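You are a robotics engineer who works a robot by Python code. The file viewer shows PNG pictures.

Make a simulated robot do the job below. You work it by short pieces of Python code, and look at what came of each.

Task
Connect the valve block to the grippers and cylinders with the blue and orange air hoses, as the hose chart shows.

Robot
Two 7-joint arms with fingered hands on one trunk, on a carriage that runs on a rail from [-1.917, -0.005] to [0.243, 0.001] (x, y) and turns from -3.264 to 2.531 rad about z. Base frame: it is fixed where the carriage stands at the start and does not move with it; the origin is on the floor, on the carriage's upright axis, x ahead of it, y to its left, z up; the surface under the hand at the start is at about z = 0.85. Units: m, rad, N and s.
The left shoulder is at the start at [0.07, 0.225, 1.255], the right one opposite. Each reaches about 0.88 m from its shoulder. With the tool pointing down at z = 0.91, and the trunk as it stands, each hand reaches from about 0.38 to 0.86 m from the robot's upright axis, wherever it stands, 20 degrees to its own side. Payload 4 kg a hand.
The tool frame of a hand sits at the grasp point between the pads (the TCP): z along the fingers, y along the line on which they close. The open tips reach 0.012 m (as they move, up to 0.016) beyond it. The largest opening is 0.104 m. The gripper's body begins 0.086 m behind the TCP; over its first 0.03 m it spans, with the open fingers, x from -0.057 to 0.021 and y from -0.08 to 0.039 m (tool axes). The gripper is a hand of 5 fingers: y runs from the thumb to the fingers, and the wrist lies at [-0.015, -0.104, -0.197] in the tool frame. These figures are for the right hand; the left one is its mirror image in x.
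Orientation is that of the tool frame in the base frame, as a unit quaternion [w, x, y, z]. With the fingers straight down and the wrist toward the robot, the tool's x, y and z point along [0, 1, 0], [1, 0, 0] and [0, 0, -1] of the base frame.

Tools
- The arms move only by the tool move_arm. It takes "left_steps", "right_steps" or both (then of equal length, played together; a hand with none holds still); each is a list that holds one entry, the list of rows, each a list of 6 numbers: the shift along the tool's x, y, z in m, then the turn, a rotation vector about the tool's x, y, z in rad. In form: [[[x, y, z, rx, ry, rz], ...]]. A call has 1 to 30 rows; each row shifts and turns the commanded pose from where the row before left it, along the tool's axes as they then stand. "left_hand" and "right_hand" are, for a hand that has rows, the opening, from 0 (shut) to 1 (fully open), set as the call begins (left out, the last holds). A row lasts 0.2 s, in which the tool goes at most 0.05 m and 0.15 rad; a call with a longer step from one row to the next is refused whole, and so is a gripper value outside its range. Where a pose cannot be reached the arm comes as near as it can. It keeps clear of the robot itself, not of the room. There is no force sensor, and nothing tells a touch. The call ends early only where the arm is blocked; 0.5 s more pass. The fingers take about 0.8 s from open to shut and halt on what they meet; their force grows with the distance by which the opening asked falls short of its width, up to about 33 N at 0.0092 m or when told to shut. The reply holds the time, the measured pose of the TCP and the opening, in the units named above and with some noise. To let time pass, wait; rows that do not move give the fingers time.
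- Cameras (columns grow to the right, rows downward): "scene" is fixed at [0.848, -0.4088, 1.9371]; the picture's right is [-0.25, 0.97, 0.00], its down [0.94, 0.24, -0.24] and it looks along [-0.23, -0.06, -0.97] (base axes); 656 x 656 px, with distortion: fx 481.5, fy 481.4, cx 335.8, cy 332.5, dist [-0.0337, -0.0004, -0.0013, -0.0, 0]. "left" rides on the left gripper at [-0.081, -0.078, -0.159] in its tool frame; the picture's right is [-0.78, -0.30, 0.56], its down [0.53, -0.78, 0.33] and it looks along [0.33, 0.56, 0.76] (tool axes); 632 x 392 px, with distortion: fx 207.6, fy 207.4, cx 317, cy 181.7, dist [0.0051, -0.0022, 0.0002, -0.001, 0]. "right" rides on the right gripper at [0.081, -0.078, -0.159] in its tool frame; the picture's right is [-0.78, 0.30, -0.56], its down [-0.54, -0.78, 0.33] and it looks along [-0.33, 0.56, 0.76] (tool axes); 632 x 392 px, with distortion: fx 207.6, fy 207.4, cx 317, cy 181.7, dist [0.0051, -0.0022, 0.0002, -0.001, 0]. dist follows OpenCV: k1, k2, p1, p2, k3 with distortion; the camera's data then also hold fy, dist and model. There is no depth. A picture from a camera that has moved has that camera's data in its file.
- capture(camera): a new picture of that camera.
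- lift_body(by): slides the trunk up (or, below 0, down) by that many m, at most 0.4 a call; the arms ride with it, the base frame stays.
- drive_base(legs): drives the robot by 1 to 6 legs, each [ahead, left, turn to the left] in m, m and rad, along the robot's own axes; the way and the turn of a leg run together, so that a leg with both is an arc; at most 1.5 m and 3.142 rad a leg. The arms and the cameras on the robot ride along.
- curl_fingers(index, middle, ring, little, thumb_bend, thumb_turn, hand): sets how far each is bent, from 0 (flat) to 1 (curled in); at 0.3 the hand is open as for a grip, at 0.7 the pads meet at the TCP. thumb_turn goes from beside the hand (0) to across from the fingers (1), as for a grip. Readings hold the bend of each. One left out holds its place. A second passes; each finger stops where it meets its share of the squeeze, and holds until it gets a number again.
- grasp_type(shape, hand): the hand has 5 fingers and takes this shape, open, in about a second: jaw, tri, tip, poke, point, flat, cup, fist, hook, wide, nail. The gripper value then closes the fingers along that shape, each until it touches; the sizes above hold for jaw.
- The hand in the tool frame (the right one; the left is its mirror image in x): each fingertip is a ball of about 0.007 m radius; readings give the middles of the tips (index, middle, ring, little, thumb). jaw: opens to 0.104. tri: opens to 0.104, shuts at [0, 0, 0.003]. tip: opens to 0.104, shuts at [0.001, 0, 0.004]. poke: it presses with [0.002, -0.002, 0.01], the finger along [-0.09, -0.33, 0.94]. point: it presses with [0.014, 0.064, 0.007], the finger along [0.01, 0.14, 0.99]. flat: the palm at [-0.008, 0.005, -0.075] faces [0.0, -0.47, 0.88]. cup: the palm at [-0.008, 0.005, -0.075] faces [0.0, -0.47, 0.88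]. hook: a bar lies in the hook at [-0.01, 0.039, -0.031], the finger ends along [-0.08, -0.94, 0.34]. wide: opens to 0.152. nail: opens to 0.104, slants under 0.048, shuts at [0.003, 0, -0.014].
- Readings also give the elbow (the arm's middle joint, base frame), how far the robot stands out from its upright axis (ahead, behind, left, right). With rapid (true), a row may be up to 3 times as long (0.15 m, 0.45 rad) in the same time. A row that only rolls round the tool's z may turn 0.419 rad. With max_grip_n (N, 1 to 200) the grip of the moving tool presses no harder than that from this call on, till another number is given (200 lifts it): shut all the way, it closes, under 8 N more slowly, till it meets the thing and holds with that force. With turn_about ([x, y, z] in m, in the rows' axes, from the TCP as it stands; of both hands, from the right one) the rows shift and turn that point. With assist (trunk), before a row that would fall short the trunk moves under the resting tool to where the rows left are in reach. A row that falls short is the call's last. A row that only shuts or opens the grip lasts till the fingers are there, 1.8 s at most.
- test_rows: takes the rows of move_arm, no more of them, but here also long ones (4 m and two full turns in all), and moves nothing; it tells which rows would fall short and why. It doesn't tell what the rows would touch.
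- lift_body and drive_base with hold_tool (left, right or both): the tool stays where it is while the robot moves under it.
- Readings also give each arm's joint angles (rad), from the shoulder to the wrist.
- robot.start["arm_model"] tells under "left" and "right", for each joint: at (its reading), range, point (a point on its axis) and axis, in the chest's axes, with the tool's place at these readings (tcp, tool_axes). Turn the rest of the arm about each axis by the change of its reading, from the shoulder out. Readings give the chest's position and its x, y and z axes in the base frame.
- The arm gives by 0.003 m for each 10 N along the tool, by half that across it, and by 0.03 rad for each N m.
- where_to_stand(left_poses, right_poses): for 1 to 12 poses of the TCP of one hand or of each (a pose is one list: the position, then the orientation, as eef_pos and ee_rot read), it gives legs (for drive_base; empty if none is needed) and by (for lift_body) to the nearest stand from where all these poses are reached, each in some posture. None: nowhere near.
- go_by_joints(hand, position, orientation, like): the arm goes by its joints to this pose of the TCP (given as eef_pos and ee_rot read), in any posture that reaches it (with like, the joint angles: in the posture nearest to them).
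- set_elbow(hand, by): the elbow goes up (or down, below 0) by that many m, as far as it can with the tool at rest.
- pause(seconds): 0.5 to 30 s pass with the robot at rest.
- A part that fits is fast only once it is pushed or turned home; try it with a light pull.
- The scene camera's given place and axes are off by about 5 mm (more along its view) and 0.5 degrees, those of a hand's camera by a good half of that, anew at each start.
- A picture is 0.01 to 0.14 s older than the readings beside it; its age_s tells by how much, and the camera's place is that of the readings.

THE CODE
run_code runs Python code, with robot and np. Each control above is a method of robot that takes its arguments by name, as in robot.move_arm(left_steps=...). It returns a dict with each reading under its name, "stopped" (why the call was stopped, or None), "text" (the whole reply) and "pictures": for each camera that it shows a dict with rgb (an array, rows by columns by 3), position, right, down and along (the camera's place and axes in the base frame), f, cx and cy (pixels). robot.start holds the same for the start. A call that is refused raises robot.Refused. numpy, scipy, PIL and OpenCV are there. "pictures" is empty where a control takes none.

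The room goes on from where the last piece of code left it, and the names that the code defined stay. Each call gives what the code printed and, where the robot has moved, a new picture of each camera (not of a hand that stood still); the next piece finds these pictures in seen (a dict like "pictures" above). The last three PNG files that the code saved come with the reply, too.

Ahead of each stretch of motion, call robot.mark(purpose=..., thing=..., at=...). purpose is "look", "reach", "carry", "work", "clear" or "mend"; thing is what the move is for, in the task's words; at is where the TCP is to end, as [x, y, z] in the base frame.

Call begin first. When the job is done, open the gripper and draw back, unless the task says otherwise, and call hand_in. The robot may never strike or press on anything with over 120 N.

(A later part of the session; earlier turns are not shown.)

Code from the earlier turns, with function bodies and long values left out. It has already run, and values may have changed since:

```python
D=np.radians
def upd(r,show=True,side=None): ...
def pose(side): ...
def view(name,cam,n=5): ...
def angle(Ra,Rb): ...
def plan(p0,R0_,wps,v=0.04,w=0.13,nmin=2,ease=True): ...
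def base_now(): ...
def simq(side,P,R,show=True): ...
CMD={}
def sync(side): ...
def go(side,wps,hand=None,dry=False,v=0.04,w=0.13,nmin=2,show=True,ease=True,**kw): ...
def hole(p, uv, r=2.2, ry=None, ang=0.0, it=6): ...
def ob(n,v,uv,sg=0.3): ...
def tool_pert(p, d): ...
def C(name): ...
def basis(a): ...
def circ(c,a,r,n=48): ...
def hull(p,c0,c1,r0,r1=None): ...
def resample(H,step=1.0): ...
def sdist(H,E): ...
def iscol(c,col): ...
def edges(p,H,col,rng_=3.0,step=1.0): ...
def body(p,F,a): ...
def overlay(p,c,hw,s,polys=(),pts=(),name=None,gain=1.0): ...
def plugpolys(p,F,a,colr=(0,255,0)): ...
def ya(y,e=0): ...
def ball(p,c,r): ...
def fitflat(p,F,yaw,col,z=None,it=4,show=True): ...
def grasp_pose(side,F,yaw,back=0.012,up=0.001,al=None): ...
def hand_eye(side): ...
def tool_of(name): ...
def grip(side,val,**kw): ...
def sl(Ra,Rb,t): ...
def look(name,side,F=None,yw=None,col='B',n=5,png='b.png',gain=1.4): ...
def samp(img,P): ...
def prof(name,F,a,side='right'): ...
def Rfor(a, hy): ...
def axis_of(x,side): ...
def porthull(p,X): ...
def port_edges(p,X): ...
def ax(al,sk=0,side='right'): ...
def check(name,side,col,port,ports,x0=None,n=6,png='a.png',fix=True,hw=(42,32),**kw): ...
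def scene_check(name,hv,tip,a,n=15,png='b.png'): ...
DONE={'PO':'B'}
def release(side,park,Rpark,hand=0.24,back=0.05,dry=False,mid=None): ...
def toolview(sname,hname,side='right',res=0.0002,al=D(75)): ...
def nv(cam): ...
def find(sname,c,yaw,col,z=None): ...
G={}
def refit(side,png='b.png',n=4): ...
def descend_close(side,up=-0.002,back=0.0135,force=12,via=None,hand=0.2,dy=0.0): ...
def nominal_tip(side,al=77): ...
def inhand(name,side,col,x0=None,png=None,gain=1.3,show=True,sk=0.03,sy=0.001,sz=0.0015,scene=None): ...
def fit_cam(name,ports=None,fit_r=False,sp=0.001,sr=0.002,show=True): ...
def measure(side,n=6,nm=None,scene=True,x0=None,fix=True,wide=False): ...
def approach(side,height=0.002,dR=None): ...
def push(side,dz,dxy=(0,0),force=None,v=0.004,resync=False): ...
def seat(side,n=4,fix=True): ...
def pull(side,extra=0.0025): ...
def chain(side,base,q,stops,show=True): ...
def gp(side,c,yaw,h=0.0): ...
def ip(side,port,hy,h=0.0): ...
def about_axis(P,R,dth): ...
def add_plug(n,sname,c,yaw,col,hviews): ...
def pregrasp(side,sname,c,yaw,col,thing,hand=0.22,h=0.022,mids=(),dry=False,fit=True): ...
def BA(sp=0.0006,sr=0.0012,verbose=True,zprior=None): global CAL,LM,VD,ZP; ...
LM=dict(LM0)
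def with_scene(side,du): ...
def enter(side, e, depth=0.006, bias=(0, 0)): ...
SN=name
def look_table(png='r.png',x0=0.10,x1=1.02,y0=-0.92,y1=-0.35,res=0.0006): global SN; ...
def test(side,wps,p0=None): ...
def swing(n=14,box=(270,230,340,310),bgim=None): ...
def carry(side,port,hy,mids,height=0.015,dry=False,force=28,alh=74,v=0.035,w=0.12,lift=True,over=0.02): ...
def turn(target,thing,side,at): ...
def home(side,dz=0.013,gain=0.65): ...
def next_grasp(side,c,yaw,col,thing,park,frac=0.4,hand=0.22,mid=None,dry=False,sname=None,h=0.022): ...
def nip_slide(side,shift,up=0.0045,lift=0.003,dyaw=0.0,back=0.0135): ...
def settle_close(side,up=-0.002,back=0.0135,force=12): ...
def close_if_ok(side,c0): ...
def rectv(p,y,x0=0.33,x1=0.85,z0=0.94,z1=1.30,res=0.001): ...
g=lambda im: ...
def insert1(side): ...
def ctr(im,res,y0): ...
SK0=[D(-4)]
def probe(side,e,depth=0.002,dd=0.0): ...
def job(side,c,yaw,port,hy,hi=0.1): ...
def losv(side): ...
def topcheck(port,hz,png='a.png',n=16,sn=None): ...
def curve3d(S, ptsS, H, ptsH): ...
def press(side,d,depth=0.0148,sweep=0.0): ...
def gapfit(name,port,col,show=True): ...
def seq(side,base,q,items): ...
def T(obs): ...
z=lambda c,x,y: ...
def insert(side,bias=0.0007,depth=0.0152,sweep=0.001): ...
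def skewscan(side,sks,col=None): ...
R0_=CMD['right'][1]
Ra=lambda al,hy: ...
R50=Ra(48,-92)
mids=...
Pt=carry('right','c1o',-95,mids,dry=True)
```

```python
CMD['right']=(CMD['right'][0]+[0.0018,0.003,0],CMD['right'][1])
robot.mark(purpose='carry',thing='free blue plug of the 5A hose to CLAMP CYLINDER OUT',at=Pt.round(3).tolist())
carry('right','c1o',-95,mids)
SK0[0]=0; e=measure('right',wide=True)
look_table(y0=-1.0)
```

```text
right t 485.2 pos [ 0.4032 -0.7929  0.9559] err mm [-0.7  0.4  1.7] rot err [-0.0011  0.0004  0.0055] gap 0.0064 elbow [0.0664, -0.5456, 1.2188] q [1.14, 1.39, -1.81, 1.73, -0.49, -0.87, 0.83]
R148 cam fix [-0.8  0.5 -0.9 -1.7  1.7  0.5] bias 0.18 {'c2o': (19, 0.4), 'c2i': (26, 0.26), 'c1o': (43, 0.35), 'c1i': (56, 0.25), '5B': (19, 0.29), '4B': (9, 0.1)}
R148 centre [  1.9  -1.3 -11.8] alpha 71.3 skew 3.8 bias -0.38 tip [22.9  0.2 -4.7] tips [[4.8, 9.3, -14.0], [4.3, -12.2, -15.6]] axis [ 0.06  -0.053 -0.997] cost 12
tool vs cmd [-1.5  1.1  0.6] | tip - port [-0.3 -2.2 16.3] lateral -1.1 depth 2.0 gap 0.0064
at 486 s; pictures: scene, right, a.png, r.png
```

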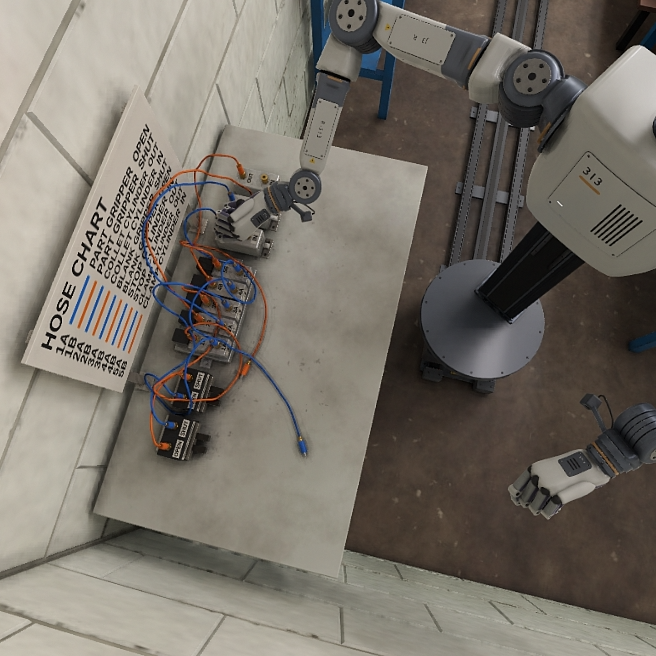

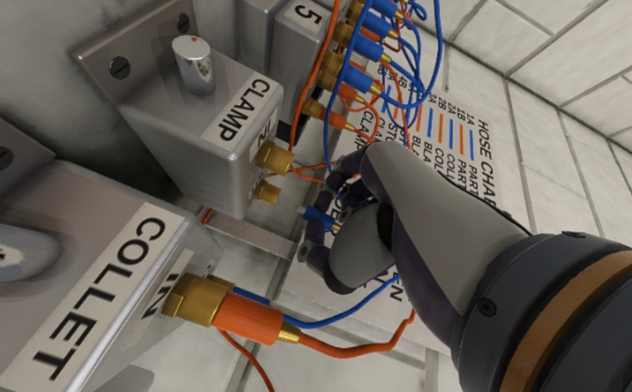

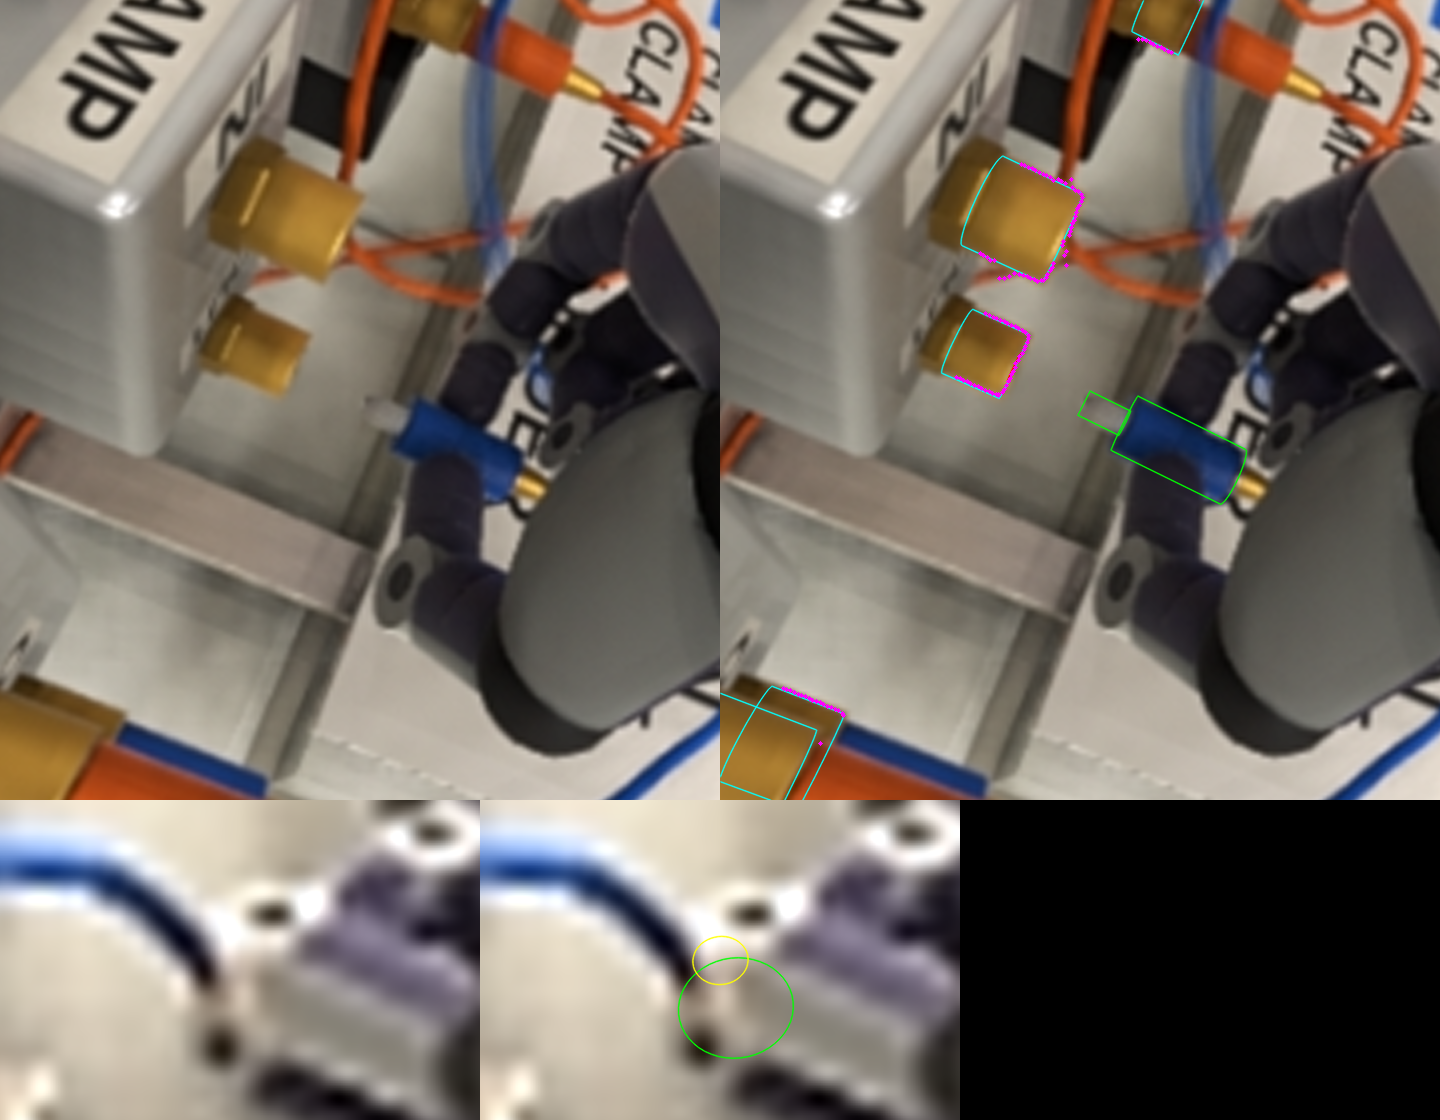

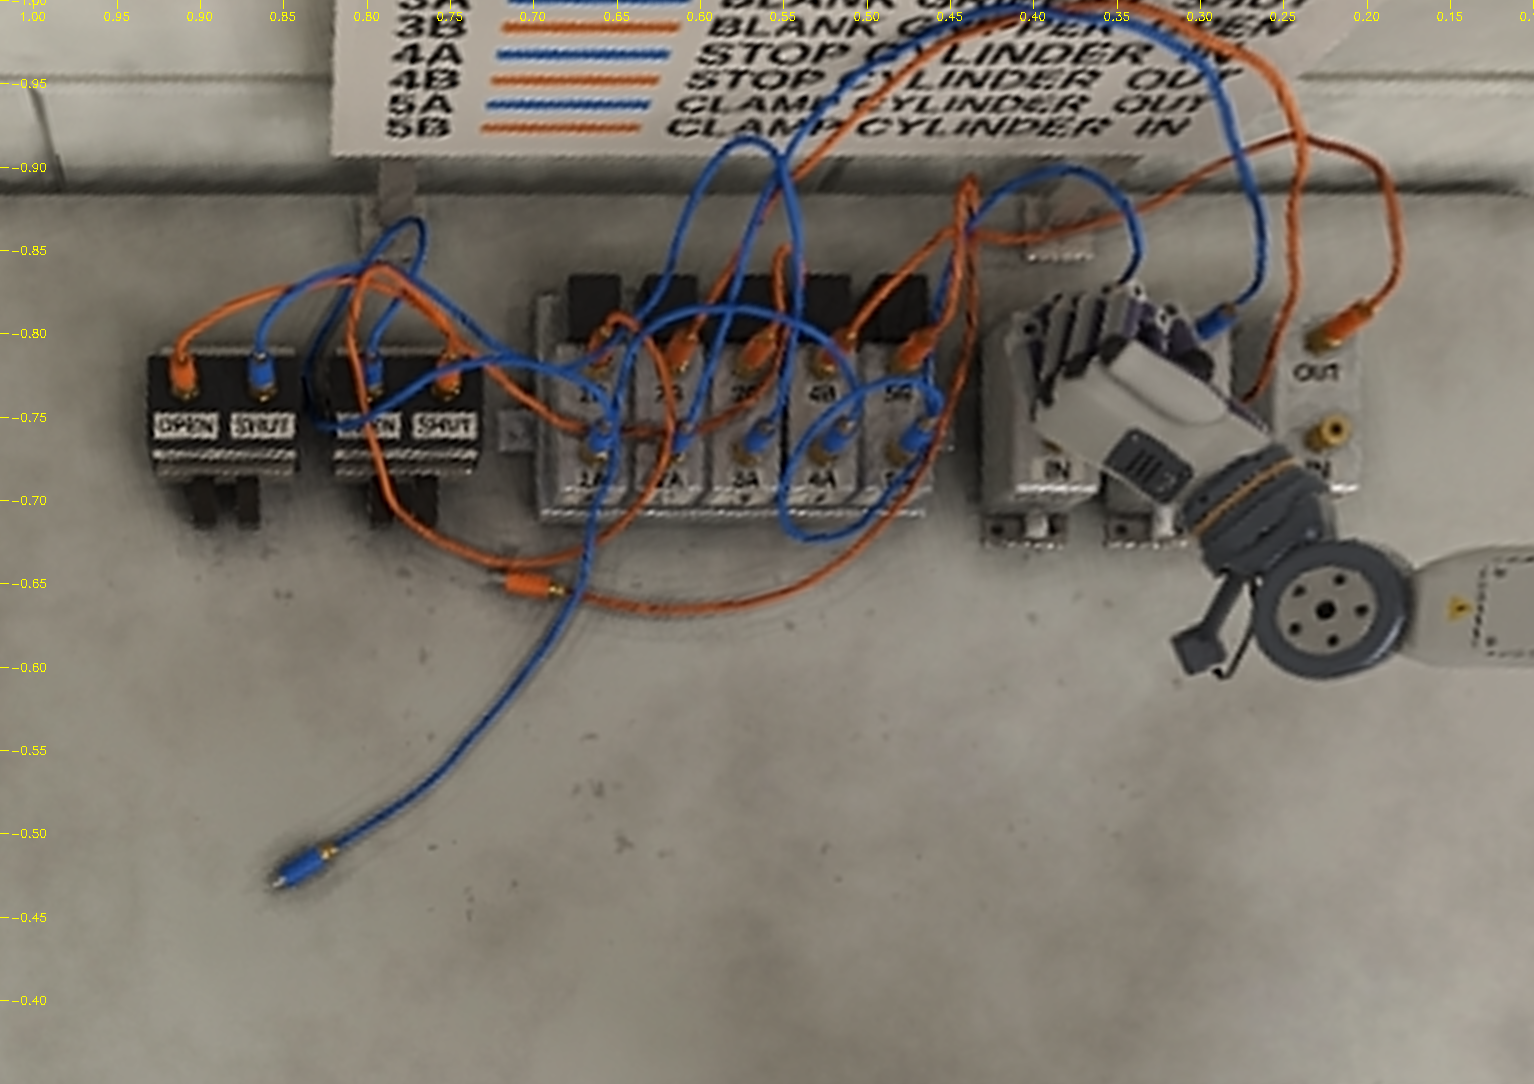

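```python
ok=insert('right'); print(ok)
```

```text
right t 486.6 pos [ 0.4049 -0.7925  0.9422] err mm [ 2.5 -3.1  0.7] rot err [0.0004 0.0008 0.0018] gap 0.0065 elbow [0.0706, -0.5473, 1.2148] q [1.11, 1.37, -1.82, 1.71, -0.51, -0.88, 0.86]
R149 cam fix [-0.8  1.4  0.2 -1.5  1.2 -1. ] bias 0.15 {'c2o': (17, 0.46), 'c2i': (27, 0.3), 'c1o': (41, 0.35), 'c1i': (55, 0.23), '5B': (20, 0.24), '4B': (9, 0.08), '3A': (12, 0.14)}
R149 centre [  1.8  -0.9 -11.1] alpha 77.0 skew 0.5 bias -0.45 tip [23.5 -0.7 -6.1] tips [[4.8, 9.3, -14.0], [4.9, -12.0, -16.2]] axis [ 0.011  0.053 -0.999] cost 9
tool vs cmd [ 0.4 -1.2 -0.5] | tip - port [-0.6  1.1  2.4] lateral -0.2 depth -1.3 gap 0.0065
depth now -1.3, by first fit 0.5 -> 0.2
R150 cam fix [-0.8  1.2 -2.1 -0.2  2.8 -0.8] bias -0.00 {'c2o': (15, 0.2), 'c2i': (33, 0.46), 'c1o': (43, 0.31), 'c1i': (57, 0.28), '5B': (21, 0.31), '5A': (9, 0.38), '3B': (9, 0.13), '3A': (11, 0.1), '2A': (12, 0.27)}
R150 centre [  1.2  -0.7 -11.6] alpha 72.3 skew -0.4 bias -0.42 tip [22.4 -0.9 -4.9] tips [[6.1, 9.3, -13.7], [3.7, -11.6, -15.9]] axis [-0.009 -0.032 -0.999] cost 9
tool vs cmd [0.9 0.3 3.1] | tip - port [ 0.1  0.1 -0.4] lateral 0.2 depth -0.0 gap 0.0065
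not entered
False
at 488 s; pictures: scene, right, a.png, b.png
```

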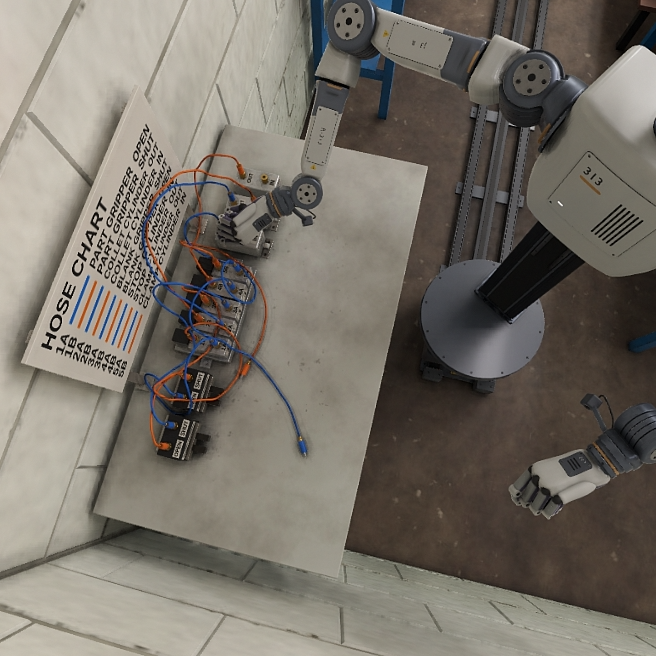

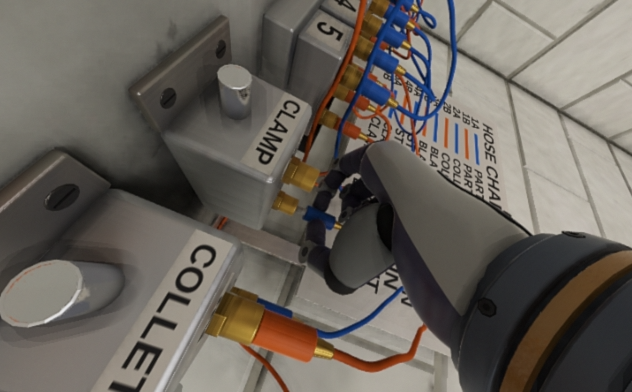

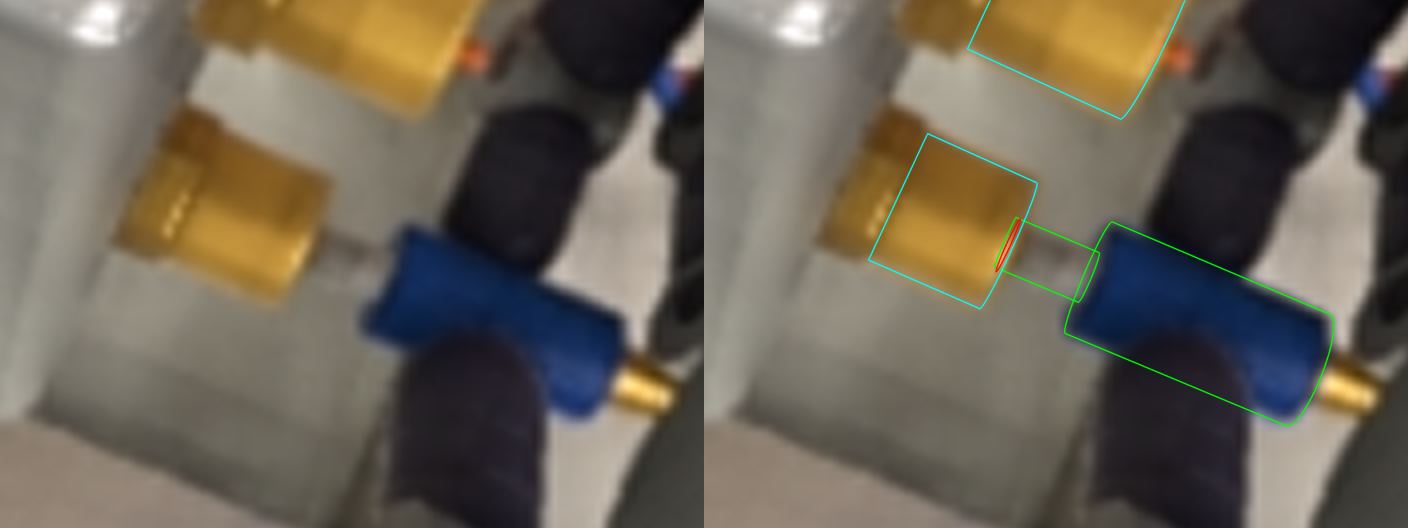

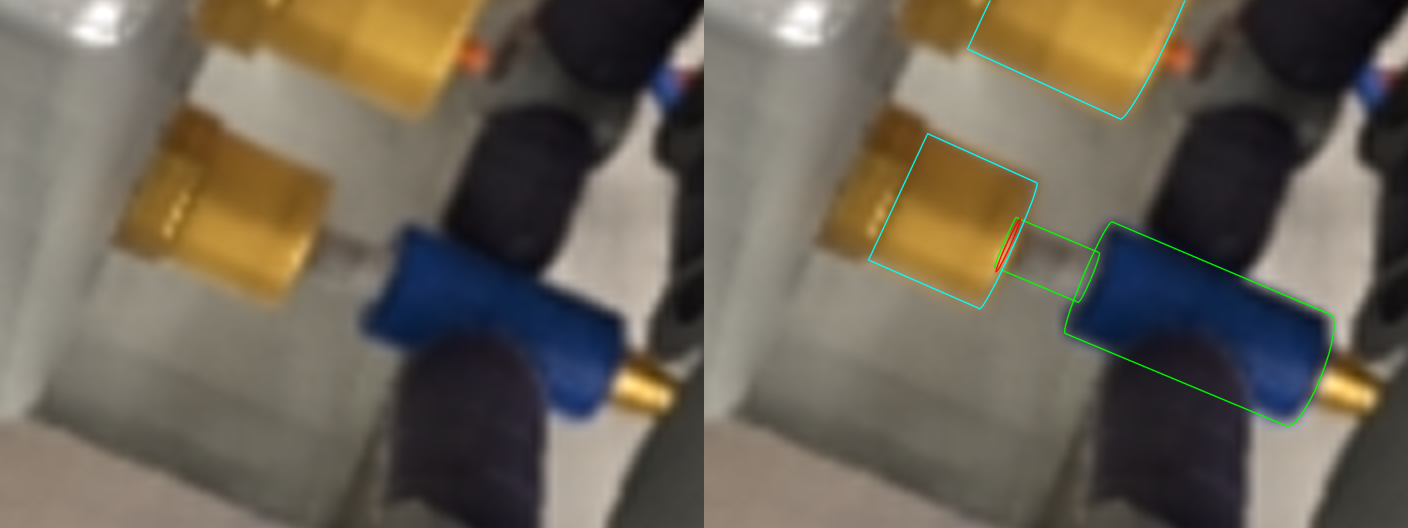

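```python
import io,contextlib
hist=[('R21','PO','B'),('R22','PO','B'),('R23','PO','B'),('R24','PO','B'),('R37','4B','O'),('R38','4B','O'),('R39','4B','O'),('R104','BO','O'),('R105','BO','O'),('R111','BS','B'),('R112','BS','B'),('R118','2B','O'),('R119','2B','O'),('R126','2A','B'),('R127','2A','B'),('R136','1B','O'),('R137','1B','O'),('R139','1B','O'),('R140','1B','O'),('R141','1B','O'),('R142','1B','O'),('R148','c1o','B'),('R149','c1o','B'),('R150','c1o','B')]
for nm,port,col in hist:
    try:
        with contextlib.redirect_stdout(io.StringIO()): x,tip,a,im=inhand(nm,'right',col,None)
        t_,R_=tool_of(nm); p=C(nm); los=LM[port]-p['position']; los[2]=0; los/=np.linalg.norm(los); lat=np.cross([0,0,1],los)
        e=R_@tip+t_-LM[port]; ec=R_@x[:3]+t_-LM[port]; em=R_@p['tips'][[0,4]].mean(0)+t_-LM[port]
        print(nm,port,'tip h %.1f lat %.1f depth %.1f | centre depth %.1f | pinch depth %.1f lat %.1f| centre z %.1f alpha %.0f skew %.1f'%(e[2]*1e3,e@lat*1e3,e@los*1e3,ec@los*1e3,em@los*1e3,em@lat*1e3,x[2]*1e3,np.degrees(x[3]),np.degrees(x[4])))
    except Exception as ex: print(nm,ex)
```

```text
R21 PO tip h -1.4 lat 0.4 depth -1.3 | centre depth 1.3 | pinch depth -2.9 lat 0.9| centre z -10.0 alpha 83 skew 0.6
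R22 PO tip h -2.5 lat 0.5 depth -0.3 | centre depth -0.2 | pinch depth -3.4 lat 1.2| centre z -10.7 alpha 76 skew 1.1
R23 PO tip h -4.1 lat 0.4 depth -0.2 | centre depth 0.9 | pinch depth -2.3 lat 2.2| centre z -10.2 alpha 78 skew -0.9
R24 PO tip h -8.1 lat 0.1 depth 3.2 | centre depth 0.7 | pinch depth -3.1 lat 2.4| centre z -10.5 alpha 68 skew 0.9
R37 4B tip h -0.3 lat 0.8 depth -1.5 | centre depth -0.9 | pinch depth -3.3 lat 2.0| centre z -12.9 alpha 75 skew -2.9
R38 4B tip h -3.4 lat 0.7 depth -0.7 | centre depth -0.3 | pinch depth -2.7 lat 1.3| centre z -12.7 alpha 75 skew -2.0
R39 4B tip h -8.7 lat 0.9 depth 2.9 | centre depth 0.8 | pinch depth -2.3 lat 1.8| centre z -12.3 alpha 70 skew 1.2
R104 BO tip h 1.2 lat 0.3 depth -1.2 | centre depth 3.7 | pinch depth 0.8 lat -0.1| centre z -11.8 alpha 88 skew -0.7
R105 BO tip h -2.3 lat -0.1 depth -3.2 | centre depth 0.5 | pinch depth -1.7 lat -0.6| centre z -11.5 alpha 84 skew -0.7
R111 BS tip h 1.4 lat 0.5 depth -0.4 | centre depth -0.8 | pinch depth -3.4 lat 1.8| centre z -12.8 alpha 72 skew -0.7
R112 BS tip h -2.2 lat 0.0 depth 0.4 | centre depth 0.3 | pinch depth -2.5 lat 1.0| centre z -12.5 alpha 73 skew -0.4
R118 2B tip h 0.3 lat 0.2 depth -0.3 | centre depth 0.7 | pinch depth -1.2 lat 2.2| centre z -12.3 alpha 76 skew -3.4
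R119 2B tip h -2.8 lat 0.1 depth -2.8 | centre depth -1.1 | pinch depth -2.7 lat 1.1| centre z -13.2 alpha 78 skew -2.2
R126 2A tip h 2.8 lat -0.2 depth -0.9 | centre depth -1.2 | pinch depth -4.0 lat 0.9| centre z -12.1 alpha 73 skew -1.2
R127 2A tip h -3.0 lat -0.0 depth 1.1 | centre depth 0.7 | pinch depth -2.0 lat 1.8| centre z -12.3 alpha 72 skew -2.2
R136 1B tip h 2.5 lat -0.3 depth -2.4 | centre depth -0.9 | pinch depth -3.3 lat 0.6| centre z -11.1 alpha 78 skew -0.6
R137 1B tip h 1.9 lat -3.5 depth 5.5 | centre depth -0.1 | pinch depth -1.9 lat 0.8| centre z -11.9 alpha 57 skew -1.7
R139 1B tip h 8.5 lat -2.5 depth -1.0 | centre depth -2.6 | pinch depth -4.5 lat 1.1| centre z -10.8 alpha 68 skew -2.5
R140 1B tip h 0.6 lat 0.9 depth -0.9 | centre depth -0.1 | pinch depth -1.7 lat 3.0| centre z -10.9 alpha 75 skew -2.6
R141 1B tip h -1.5 lat 0.1 depth -1.1 | centre depth -0.5 | pinch depth -2.4 lat 1.8| centre z -10.8 alpha 75 skew -1.7
R142 1B tip h -3.1 lat 0.2 depth -0.5 | centre depth -1.0 | pinch depth -2.3 lat 3.1| centre z -11.6 alpha 71 skew -2.8
R148 c1o tip h 16.3 lat -1.1 depth 2.0 | centre depth 0.4 | pinch depth -3.0 lat -0.5| centre z -11.8 alpha 71 skew 3.8
R149 c1o tip h 2.5 lat -0.3 depth -0.2 | centre depth -0.1 | pinch depth -4.7 lat 0.7| centre z -11.1 alpha 75 skew 1.4
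R150 c1o tip h -0.4 lat 0.2 depth -0.0 | centre depth -0.6 | pinch depth -4.5 lat 1.9| centre z -11.6 alpha 72 skew -0.4
at 488 s; pictures: none, as the robot has not moved
```

```python
los,lat=losv('right'); P_,Rc=CMD['right']
wp=[P_+0.0003*los+[0,0,0.0034],P_+0.0016*los+[0,0,0.0034],P_+0.0016*los+[0,0,-0.0003]]
robot.mark(purpose='work',thing='find the mouth of CLAMP CYLINDER OUT with the blue plug',at=wp[-1].round(3).tolist())
rows=[]; pp=P_
for w in wp: rows.append([float(v) for v in Rc.T@(w-pp)]+[0.,0.,0.]); pp=w
upd(robot.move_arm(right_steps=[rows]),show=False); CMD['right']=(pp,Rc)
e=measure('right',scene=False,x0=G['x'])
def pinchdepth(side):
    t_,R_=tool_of(G['view']); p=C(G['view']); los,lat=losv(side); em=R_@p['tips'][[0,4]].mean(0)+t_-LM[G['port']]; ec=R_@G['x'][:3]+t_-LM[G['port']]
    print('pinch depth %.1f lat %.1f, centre depth %.1f'%(em@los*1e3,em@lat*1e3,ec@los*1e3)); return em@los,ec@los
pinchdepth('right')
```

```text
R151 cam fix [-0.2  0.9 -1.3 -0.8  2.5 -1. ] bias 0.07 {'c2o': (15, 0.3), 'c2i': (35, 0.29), 'c1o': (42, 0.26), 'c1i': (57, 0.13), '5B': (19, 0.4), '4A': (9, 0.65), '3A': (11, 0.56), '2A': (12, 0.12)}
R151 centre [  0.4  -0.8 -11.4] alpha 75.9 skew 0.5 bias -0.45 tip [22.  -0.6 -6. ] tips [[4.8, 9.2, -13.6], [3.7, -11.6, -15.9]] axis [ 0.009  0.032 -0.999] cost 8
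tool vs cmd [0.2 0.4 1.3] | tip - port [ 0.3 -0.3 -1.8] lateral 0.2 depth 0.4 gap 0.0065
pinch depth -3.0 lat 1.2, centre depth 1.0
at 489 s; pictures: scene, a.png
```

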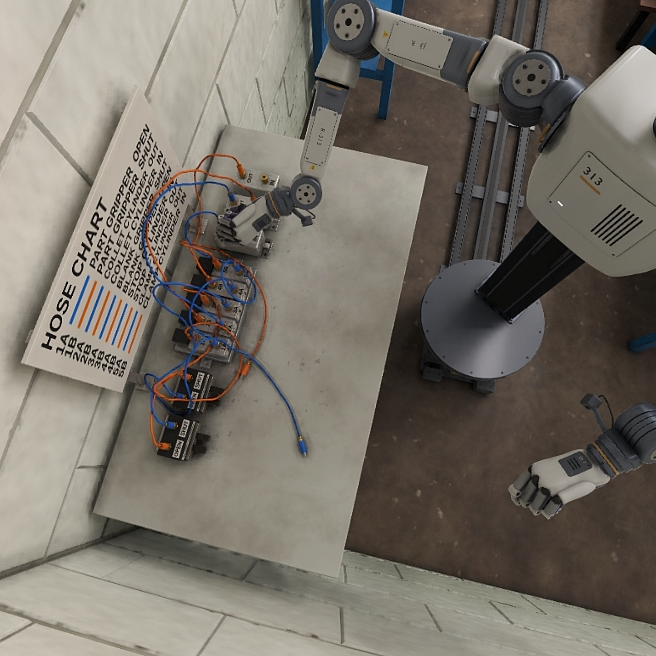

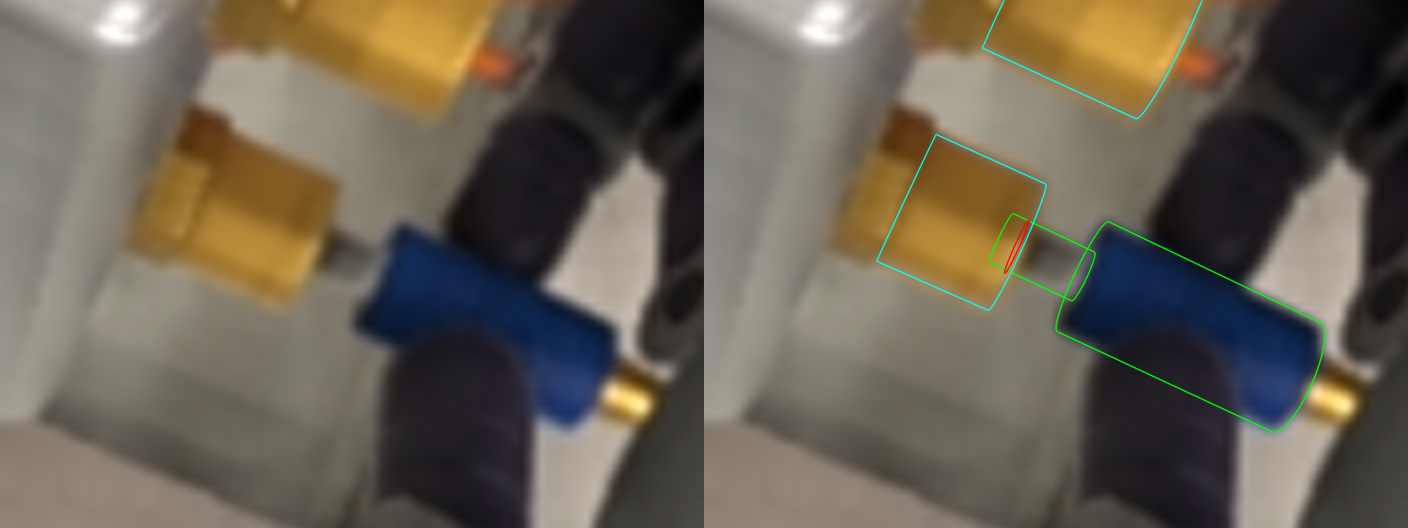

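```python
robot.mark(purpose='work',thing='push the blue plug home in CLAMP CYLINDER OUT',at=(CMD['right'][0]-[0,0,0.009]).round(3).tolist())
ok=press('right',(0,0.0002),0.0155,0.001); print(ok,len(DONE))
look_table(y0=-1.0)
```

```text
R152 gap at port mm 0.0, side 0.2, lean 1.0 deg tool vs cmd [0.8 0.4 8.1] gap 0.0056
R153 gap at port mm 0.4, side 0.2, lean -1.6 deg tool vs cmd [ 0.1  0.3 -1.6] gap 0.005
holds
True 18
at 491 s; pictures: scene, right, a.png, r.png
```

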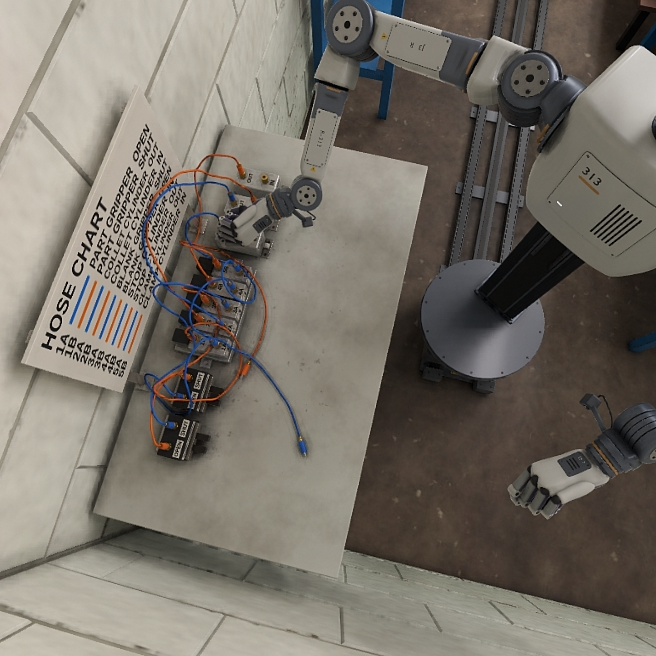

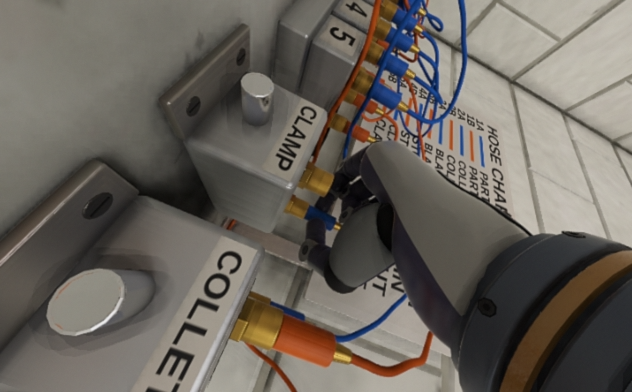

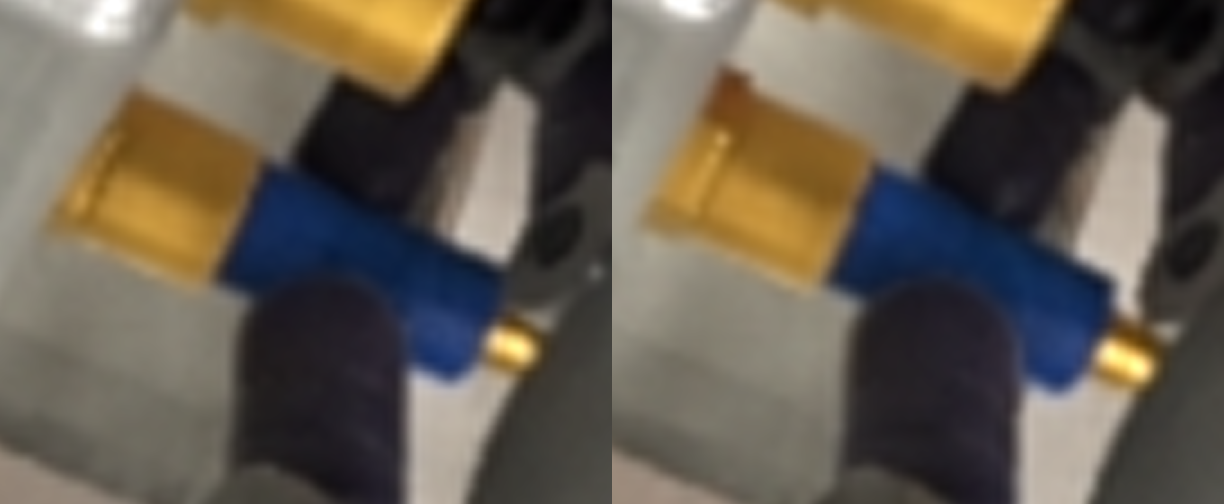

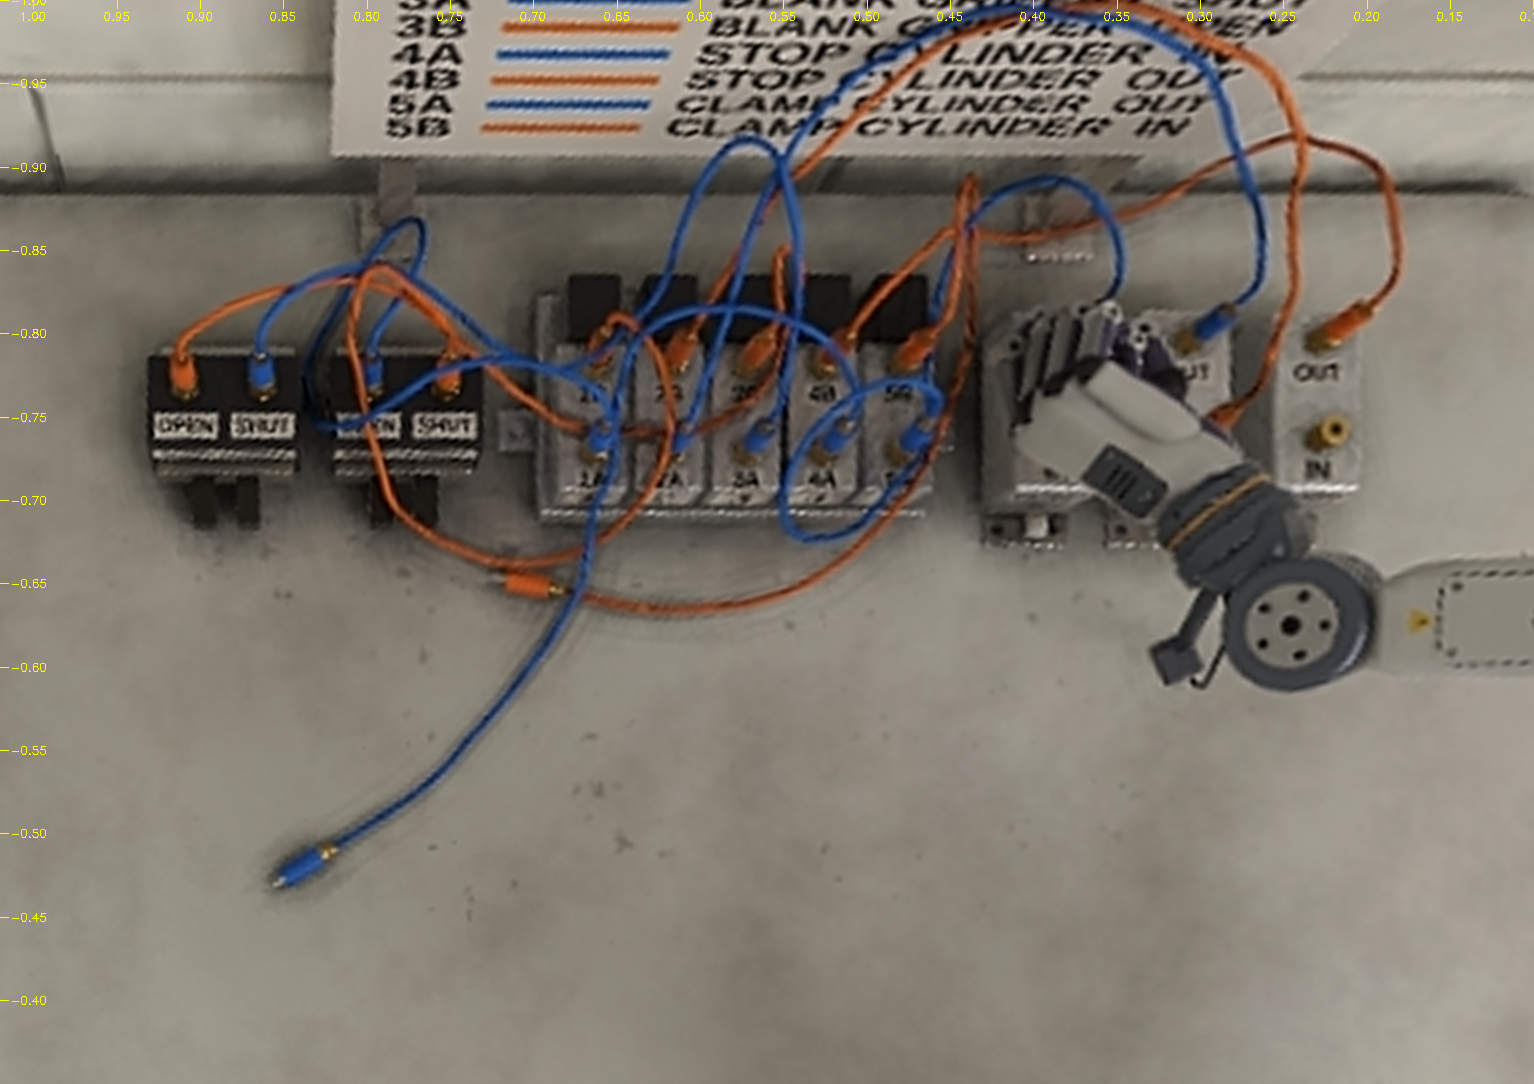

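```python
next_grasp('right',(0.8387,-0.4798),32,'B','free blue plug of the 4A hose',(0.50,-0.56,1.04),frac=0.35,dry=True,mid=[(np.array([0.415,-0.66,1.0]),CMD['right'][1])])
```

```text
scene: centre [ 0.8387 -0.4798  0.8582] yaw 32.1 36
sim q [ 1.    0.2  -1.11  0.85  0.44 -0.87  1.36] margin 0.17 err 0.0000 min elbow z 1.082
22 rows: every row is in reach
at 491 s; pictures: scene
```

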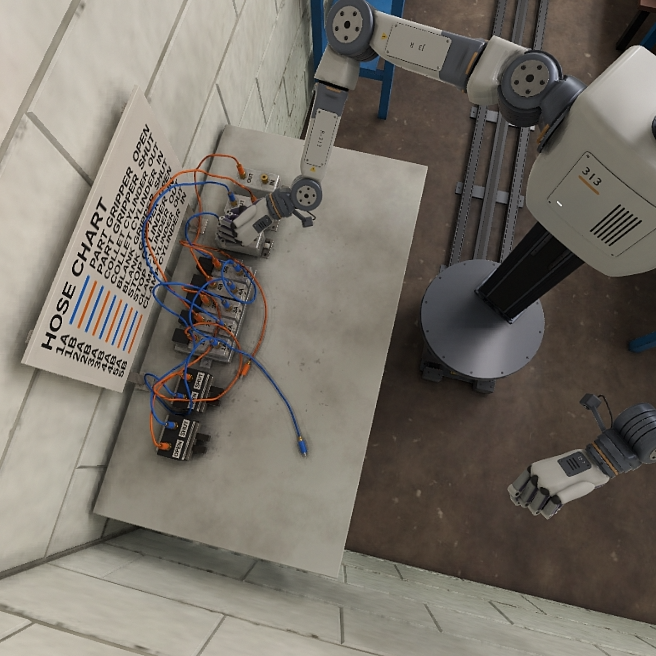

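```python
next_grasp('right',(0.8387,-0.4798),32,'B','free blue plug of the 4A hose',(0.50,-0.56,1.04),frac=0.35,hand=0.2,mid=[(np.array([0.415,-0.66,1.0]),CMD['right'][1])])
look_table(y0=-1.0)
```

```text
scene: centre [ 0.8387 -0.4798  0.8582] yaw 32.1 36
right t 495.0 [0.5021, -0.5608, 1.0392] elbow [0.1523, -0.5655, 1.216] q [ 1.33  1.14 -1.59  2.29  0.27 -1.59  0.87]
right t 498.7 pos [ 0.8415 -0.4818  0.8675] err mm [ 0.8 -2.   0.4] rot err [-0.0024  0.0013 -0.0009] gap 0.0216 elbow [0.399, -0.4409, 1.1005] q [1.08, 0.24, -1.23, 0.9, 0.53, -0.9, 1.41]
tool [ 0.8419 -0.4821  0.8688] vs cmd mm [ 1.2 -2.3  1.6] rot [-0.0044  0.0002  0.0007] tips [[0.849, -0.4989, 0.8827], [0.8298, -0.4683, 0.8836]]
F [ 0.8498 -0.4733  0.8582] yaw 31.3 centre in tool [-5.  -3.4  9.5]
at 499 s; pictures: scene, right, b.png, r.png
```

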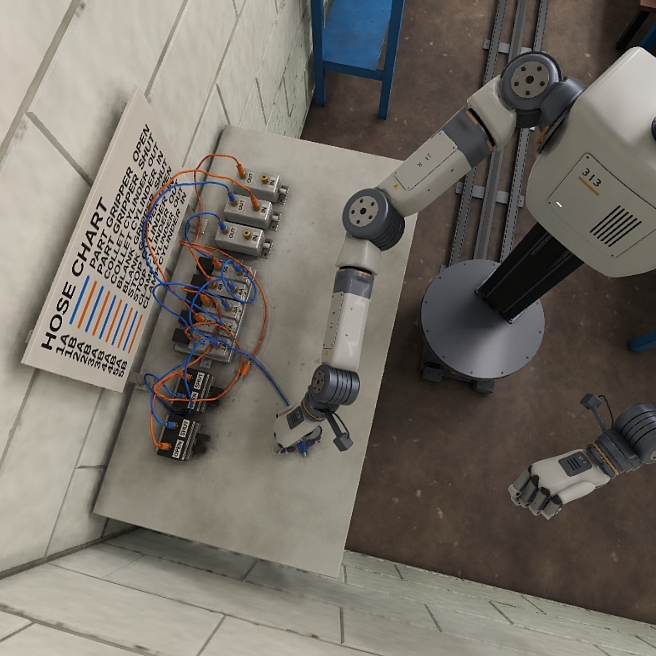

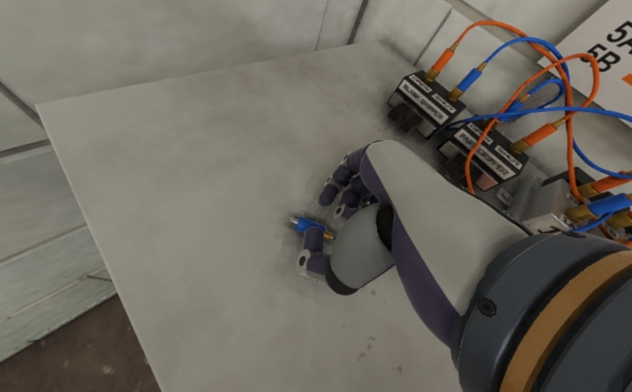

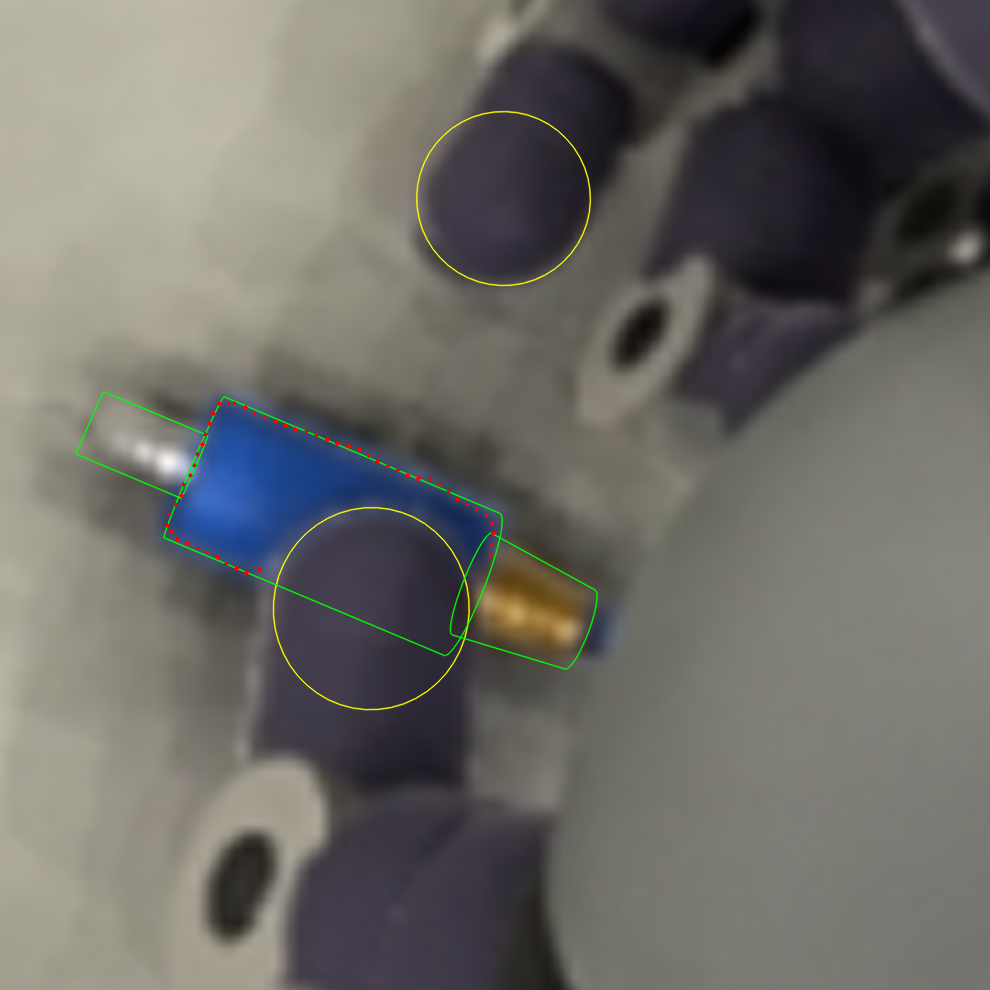

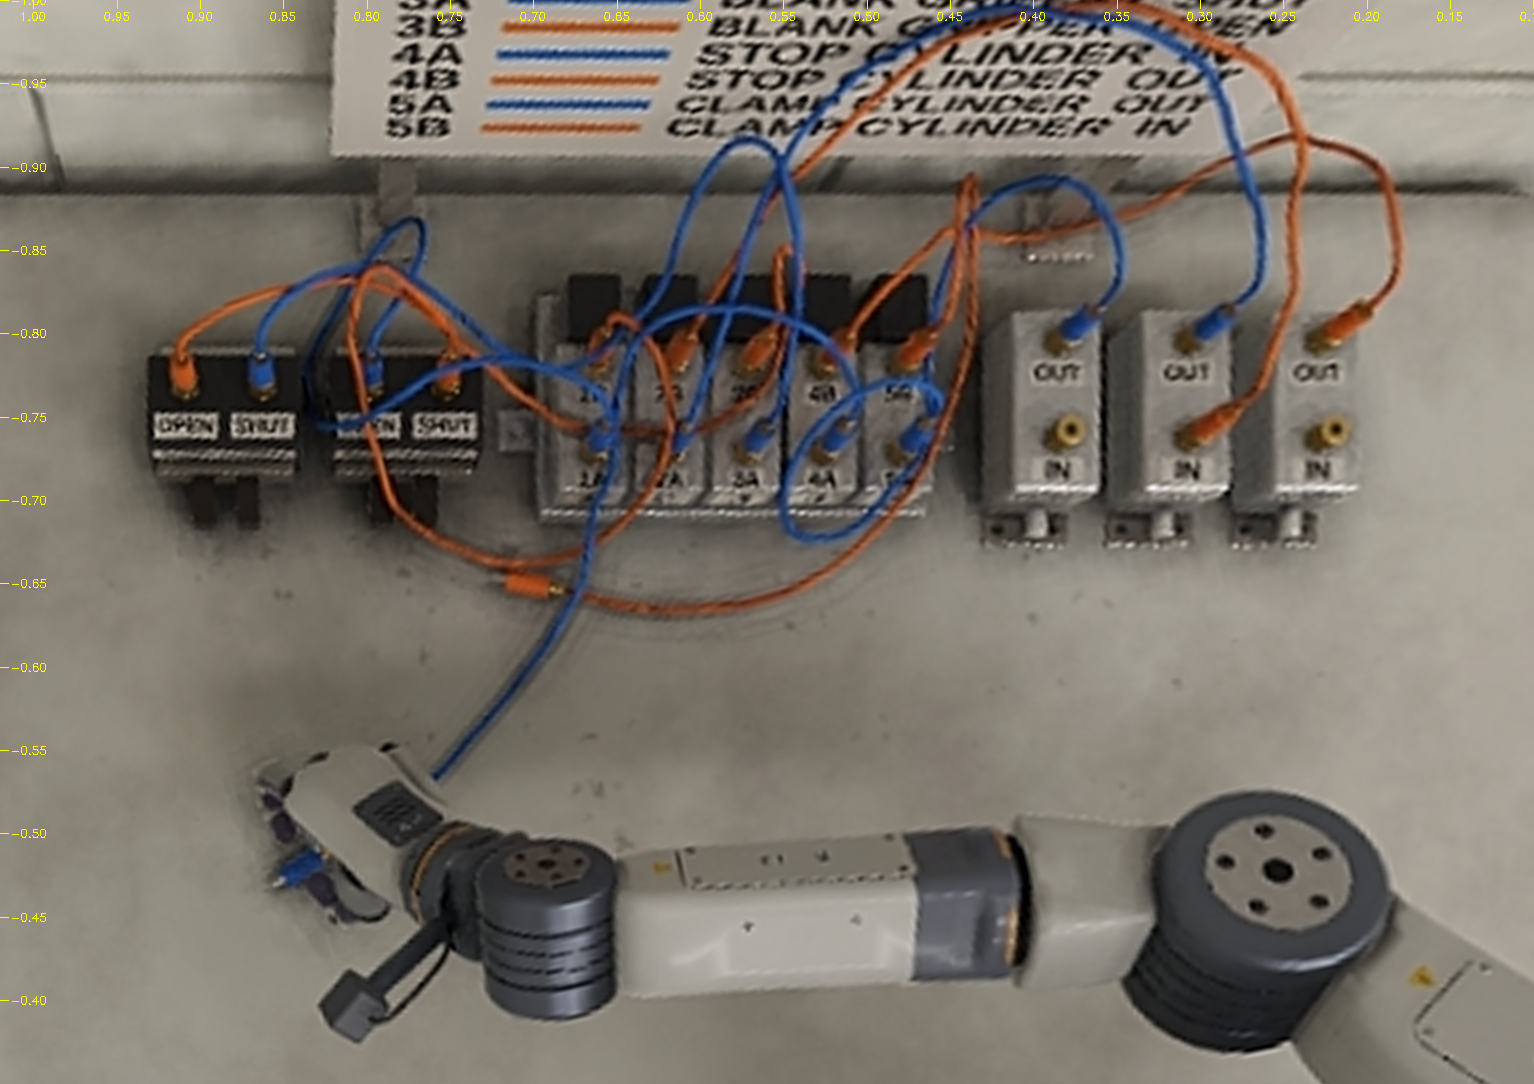

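```python
close_if_ok('right',(0.8387,-0.4798))
R0_=CMD['right'][1]; R50=Ra(48,-85)
mids=[(0.80,-0.505,0.96,sl(R0_,R50,0.08)),(0.68,-0.56,1.11,sl(R0_,R50,0.4)),(0.49,-0.63,1.20,sl(R0_,R50,0.8)),(0.31,-0.705,1.17,Ra(50,-86)),(0.258,-0.742,1.06,Ra(62,-86))]
Pt=carry('right','c3i',-86,mids,dry=True); print(Pt)
```

```text
right t 499.8 pos [ 0.8402 -0.4802  0.8431] err mm [-0.6 -0.3  1. ] rot err [-0.0013 -0.0021 -0.0001] gap 0.0217 elbow [0.4066, -0.426, 1.0868] q [1.04, 0.21, -1.23, 0.84, 0.49, -0.85, 1.43]
t 500.6 gap 0.0101 tips [[0.0034, 0.0115, -0.0128], [0.0029, -0.0141, -0.0153]] pos [0.8411, -0.4791, 0.8437]
tool [ 0.8395 -0.4802  0.844 ] vs cmd mm [-1.3 -0.3  1.9] rot [-0.0017 -0.0003  0.0001] tips [[0.8445, -0.4906, 0.8572], [0.83, -0.4695, 0.8593]]
F [ 0.8473 -0.4726  0.8582] yaw 33.5 centre in tool [  2.8  -2.  -14. ]
sim q [ 2.29  2.38 -2.53  1.94 -0.16 -0.15 -0.26] margin 0.04 err 0.0000 min elbow z 1.085
25 rows: every row is in reach
[ 0.25615036 -0.73692874  0.95464709]
at 501 s; pictures: scene, right, c.png, b.png
```

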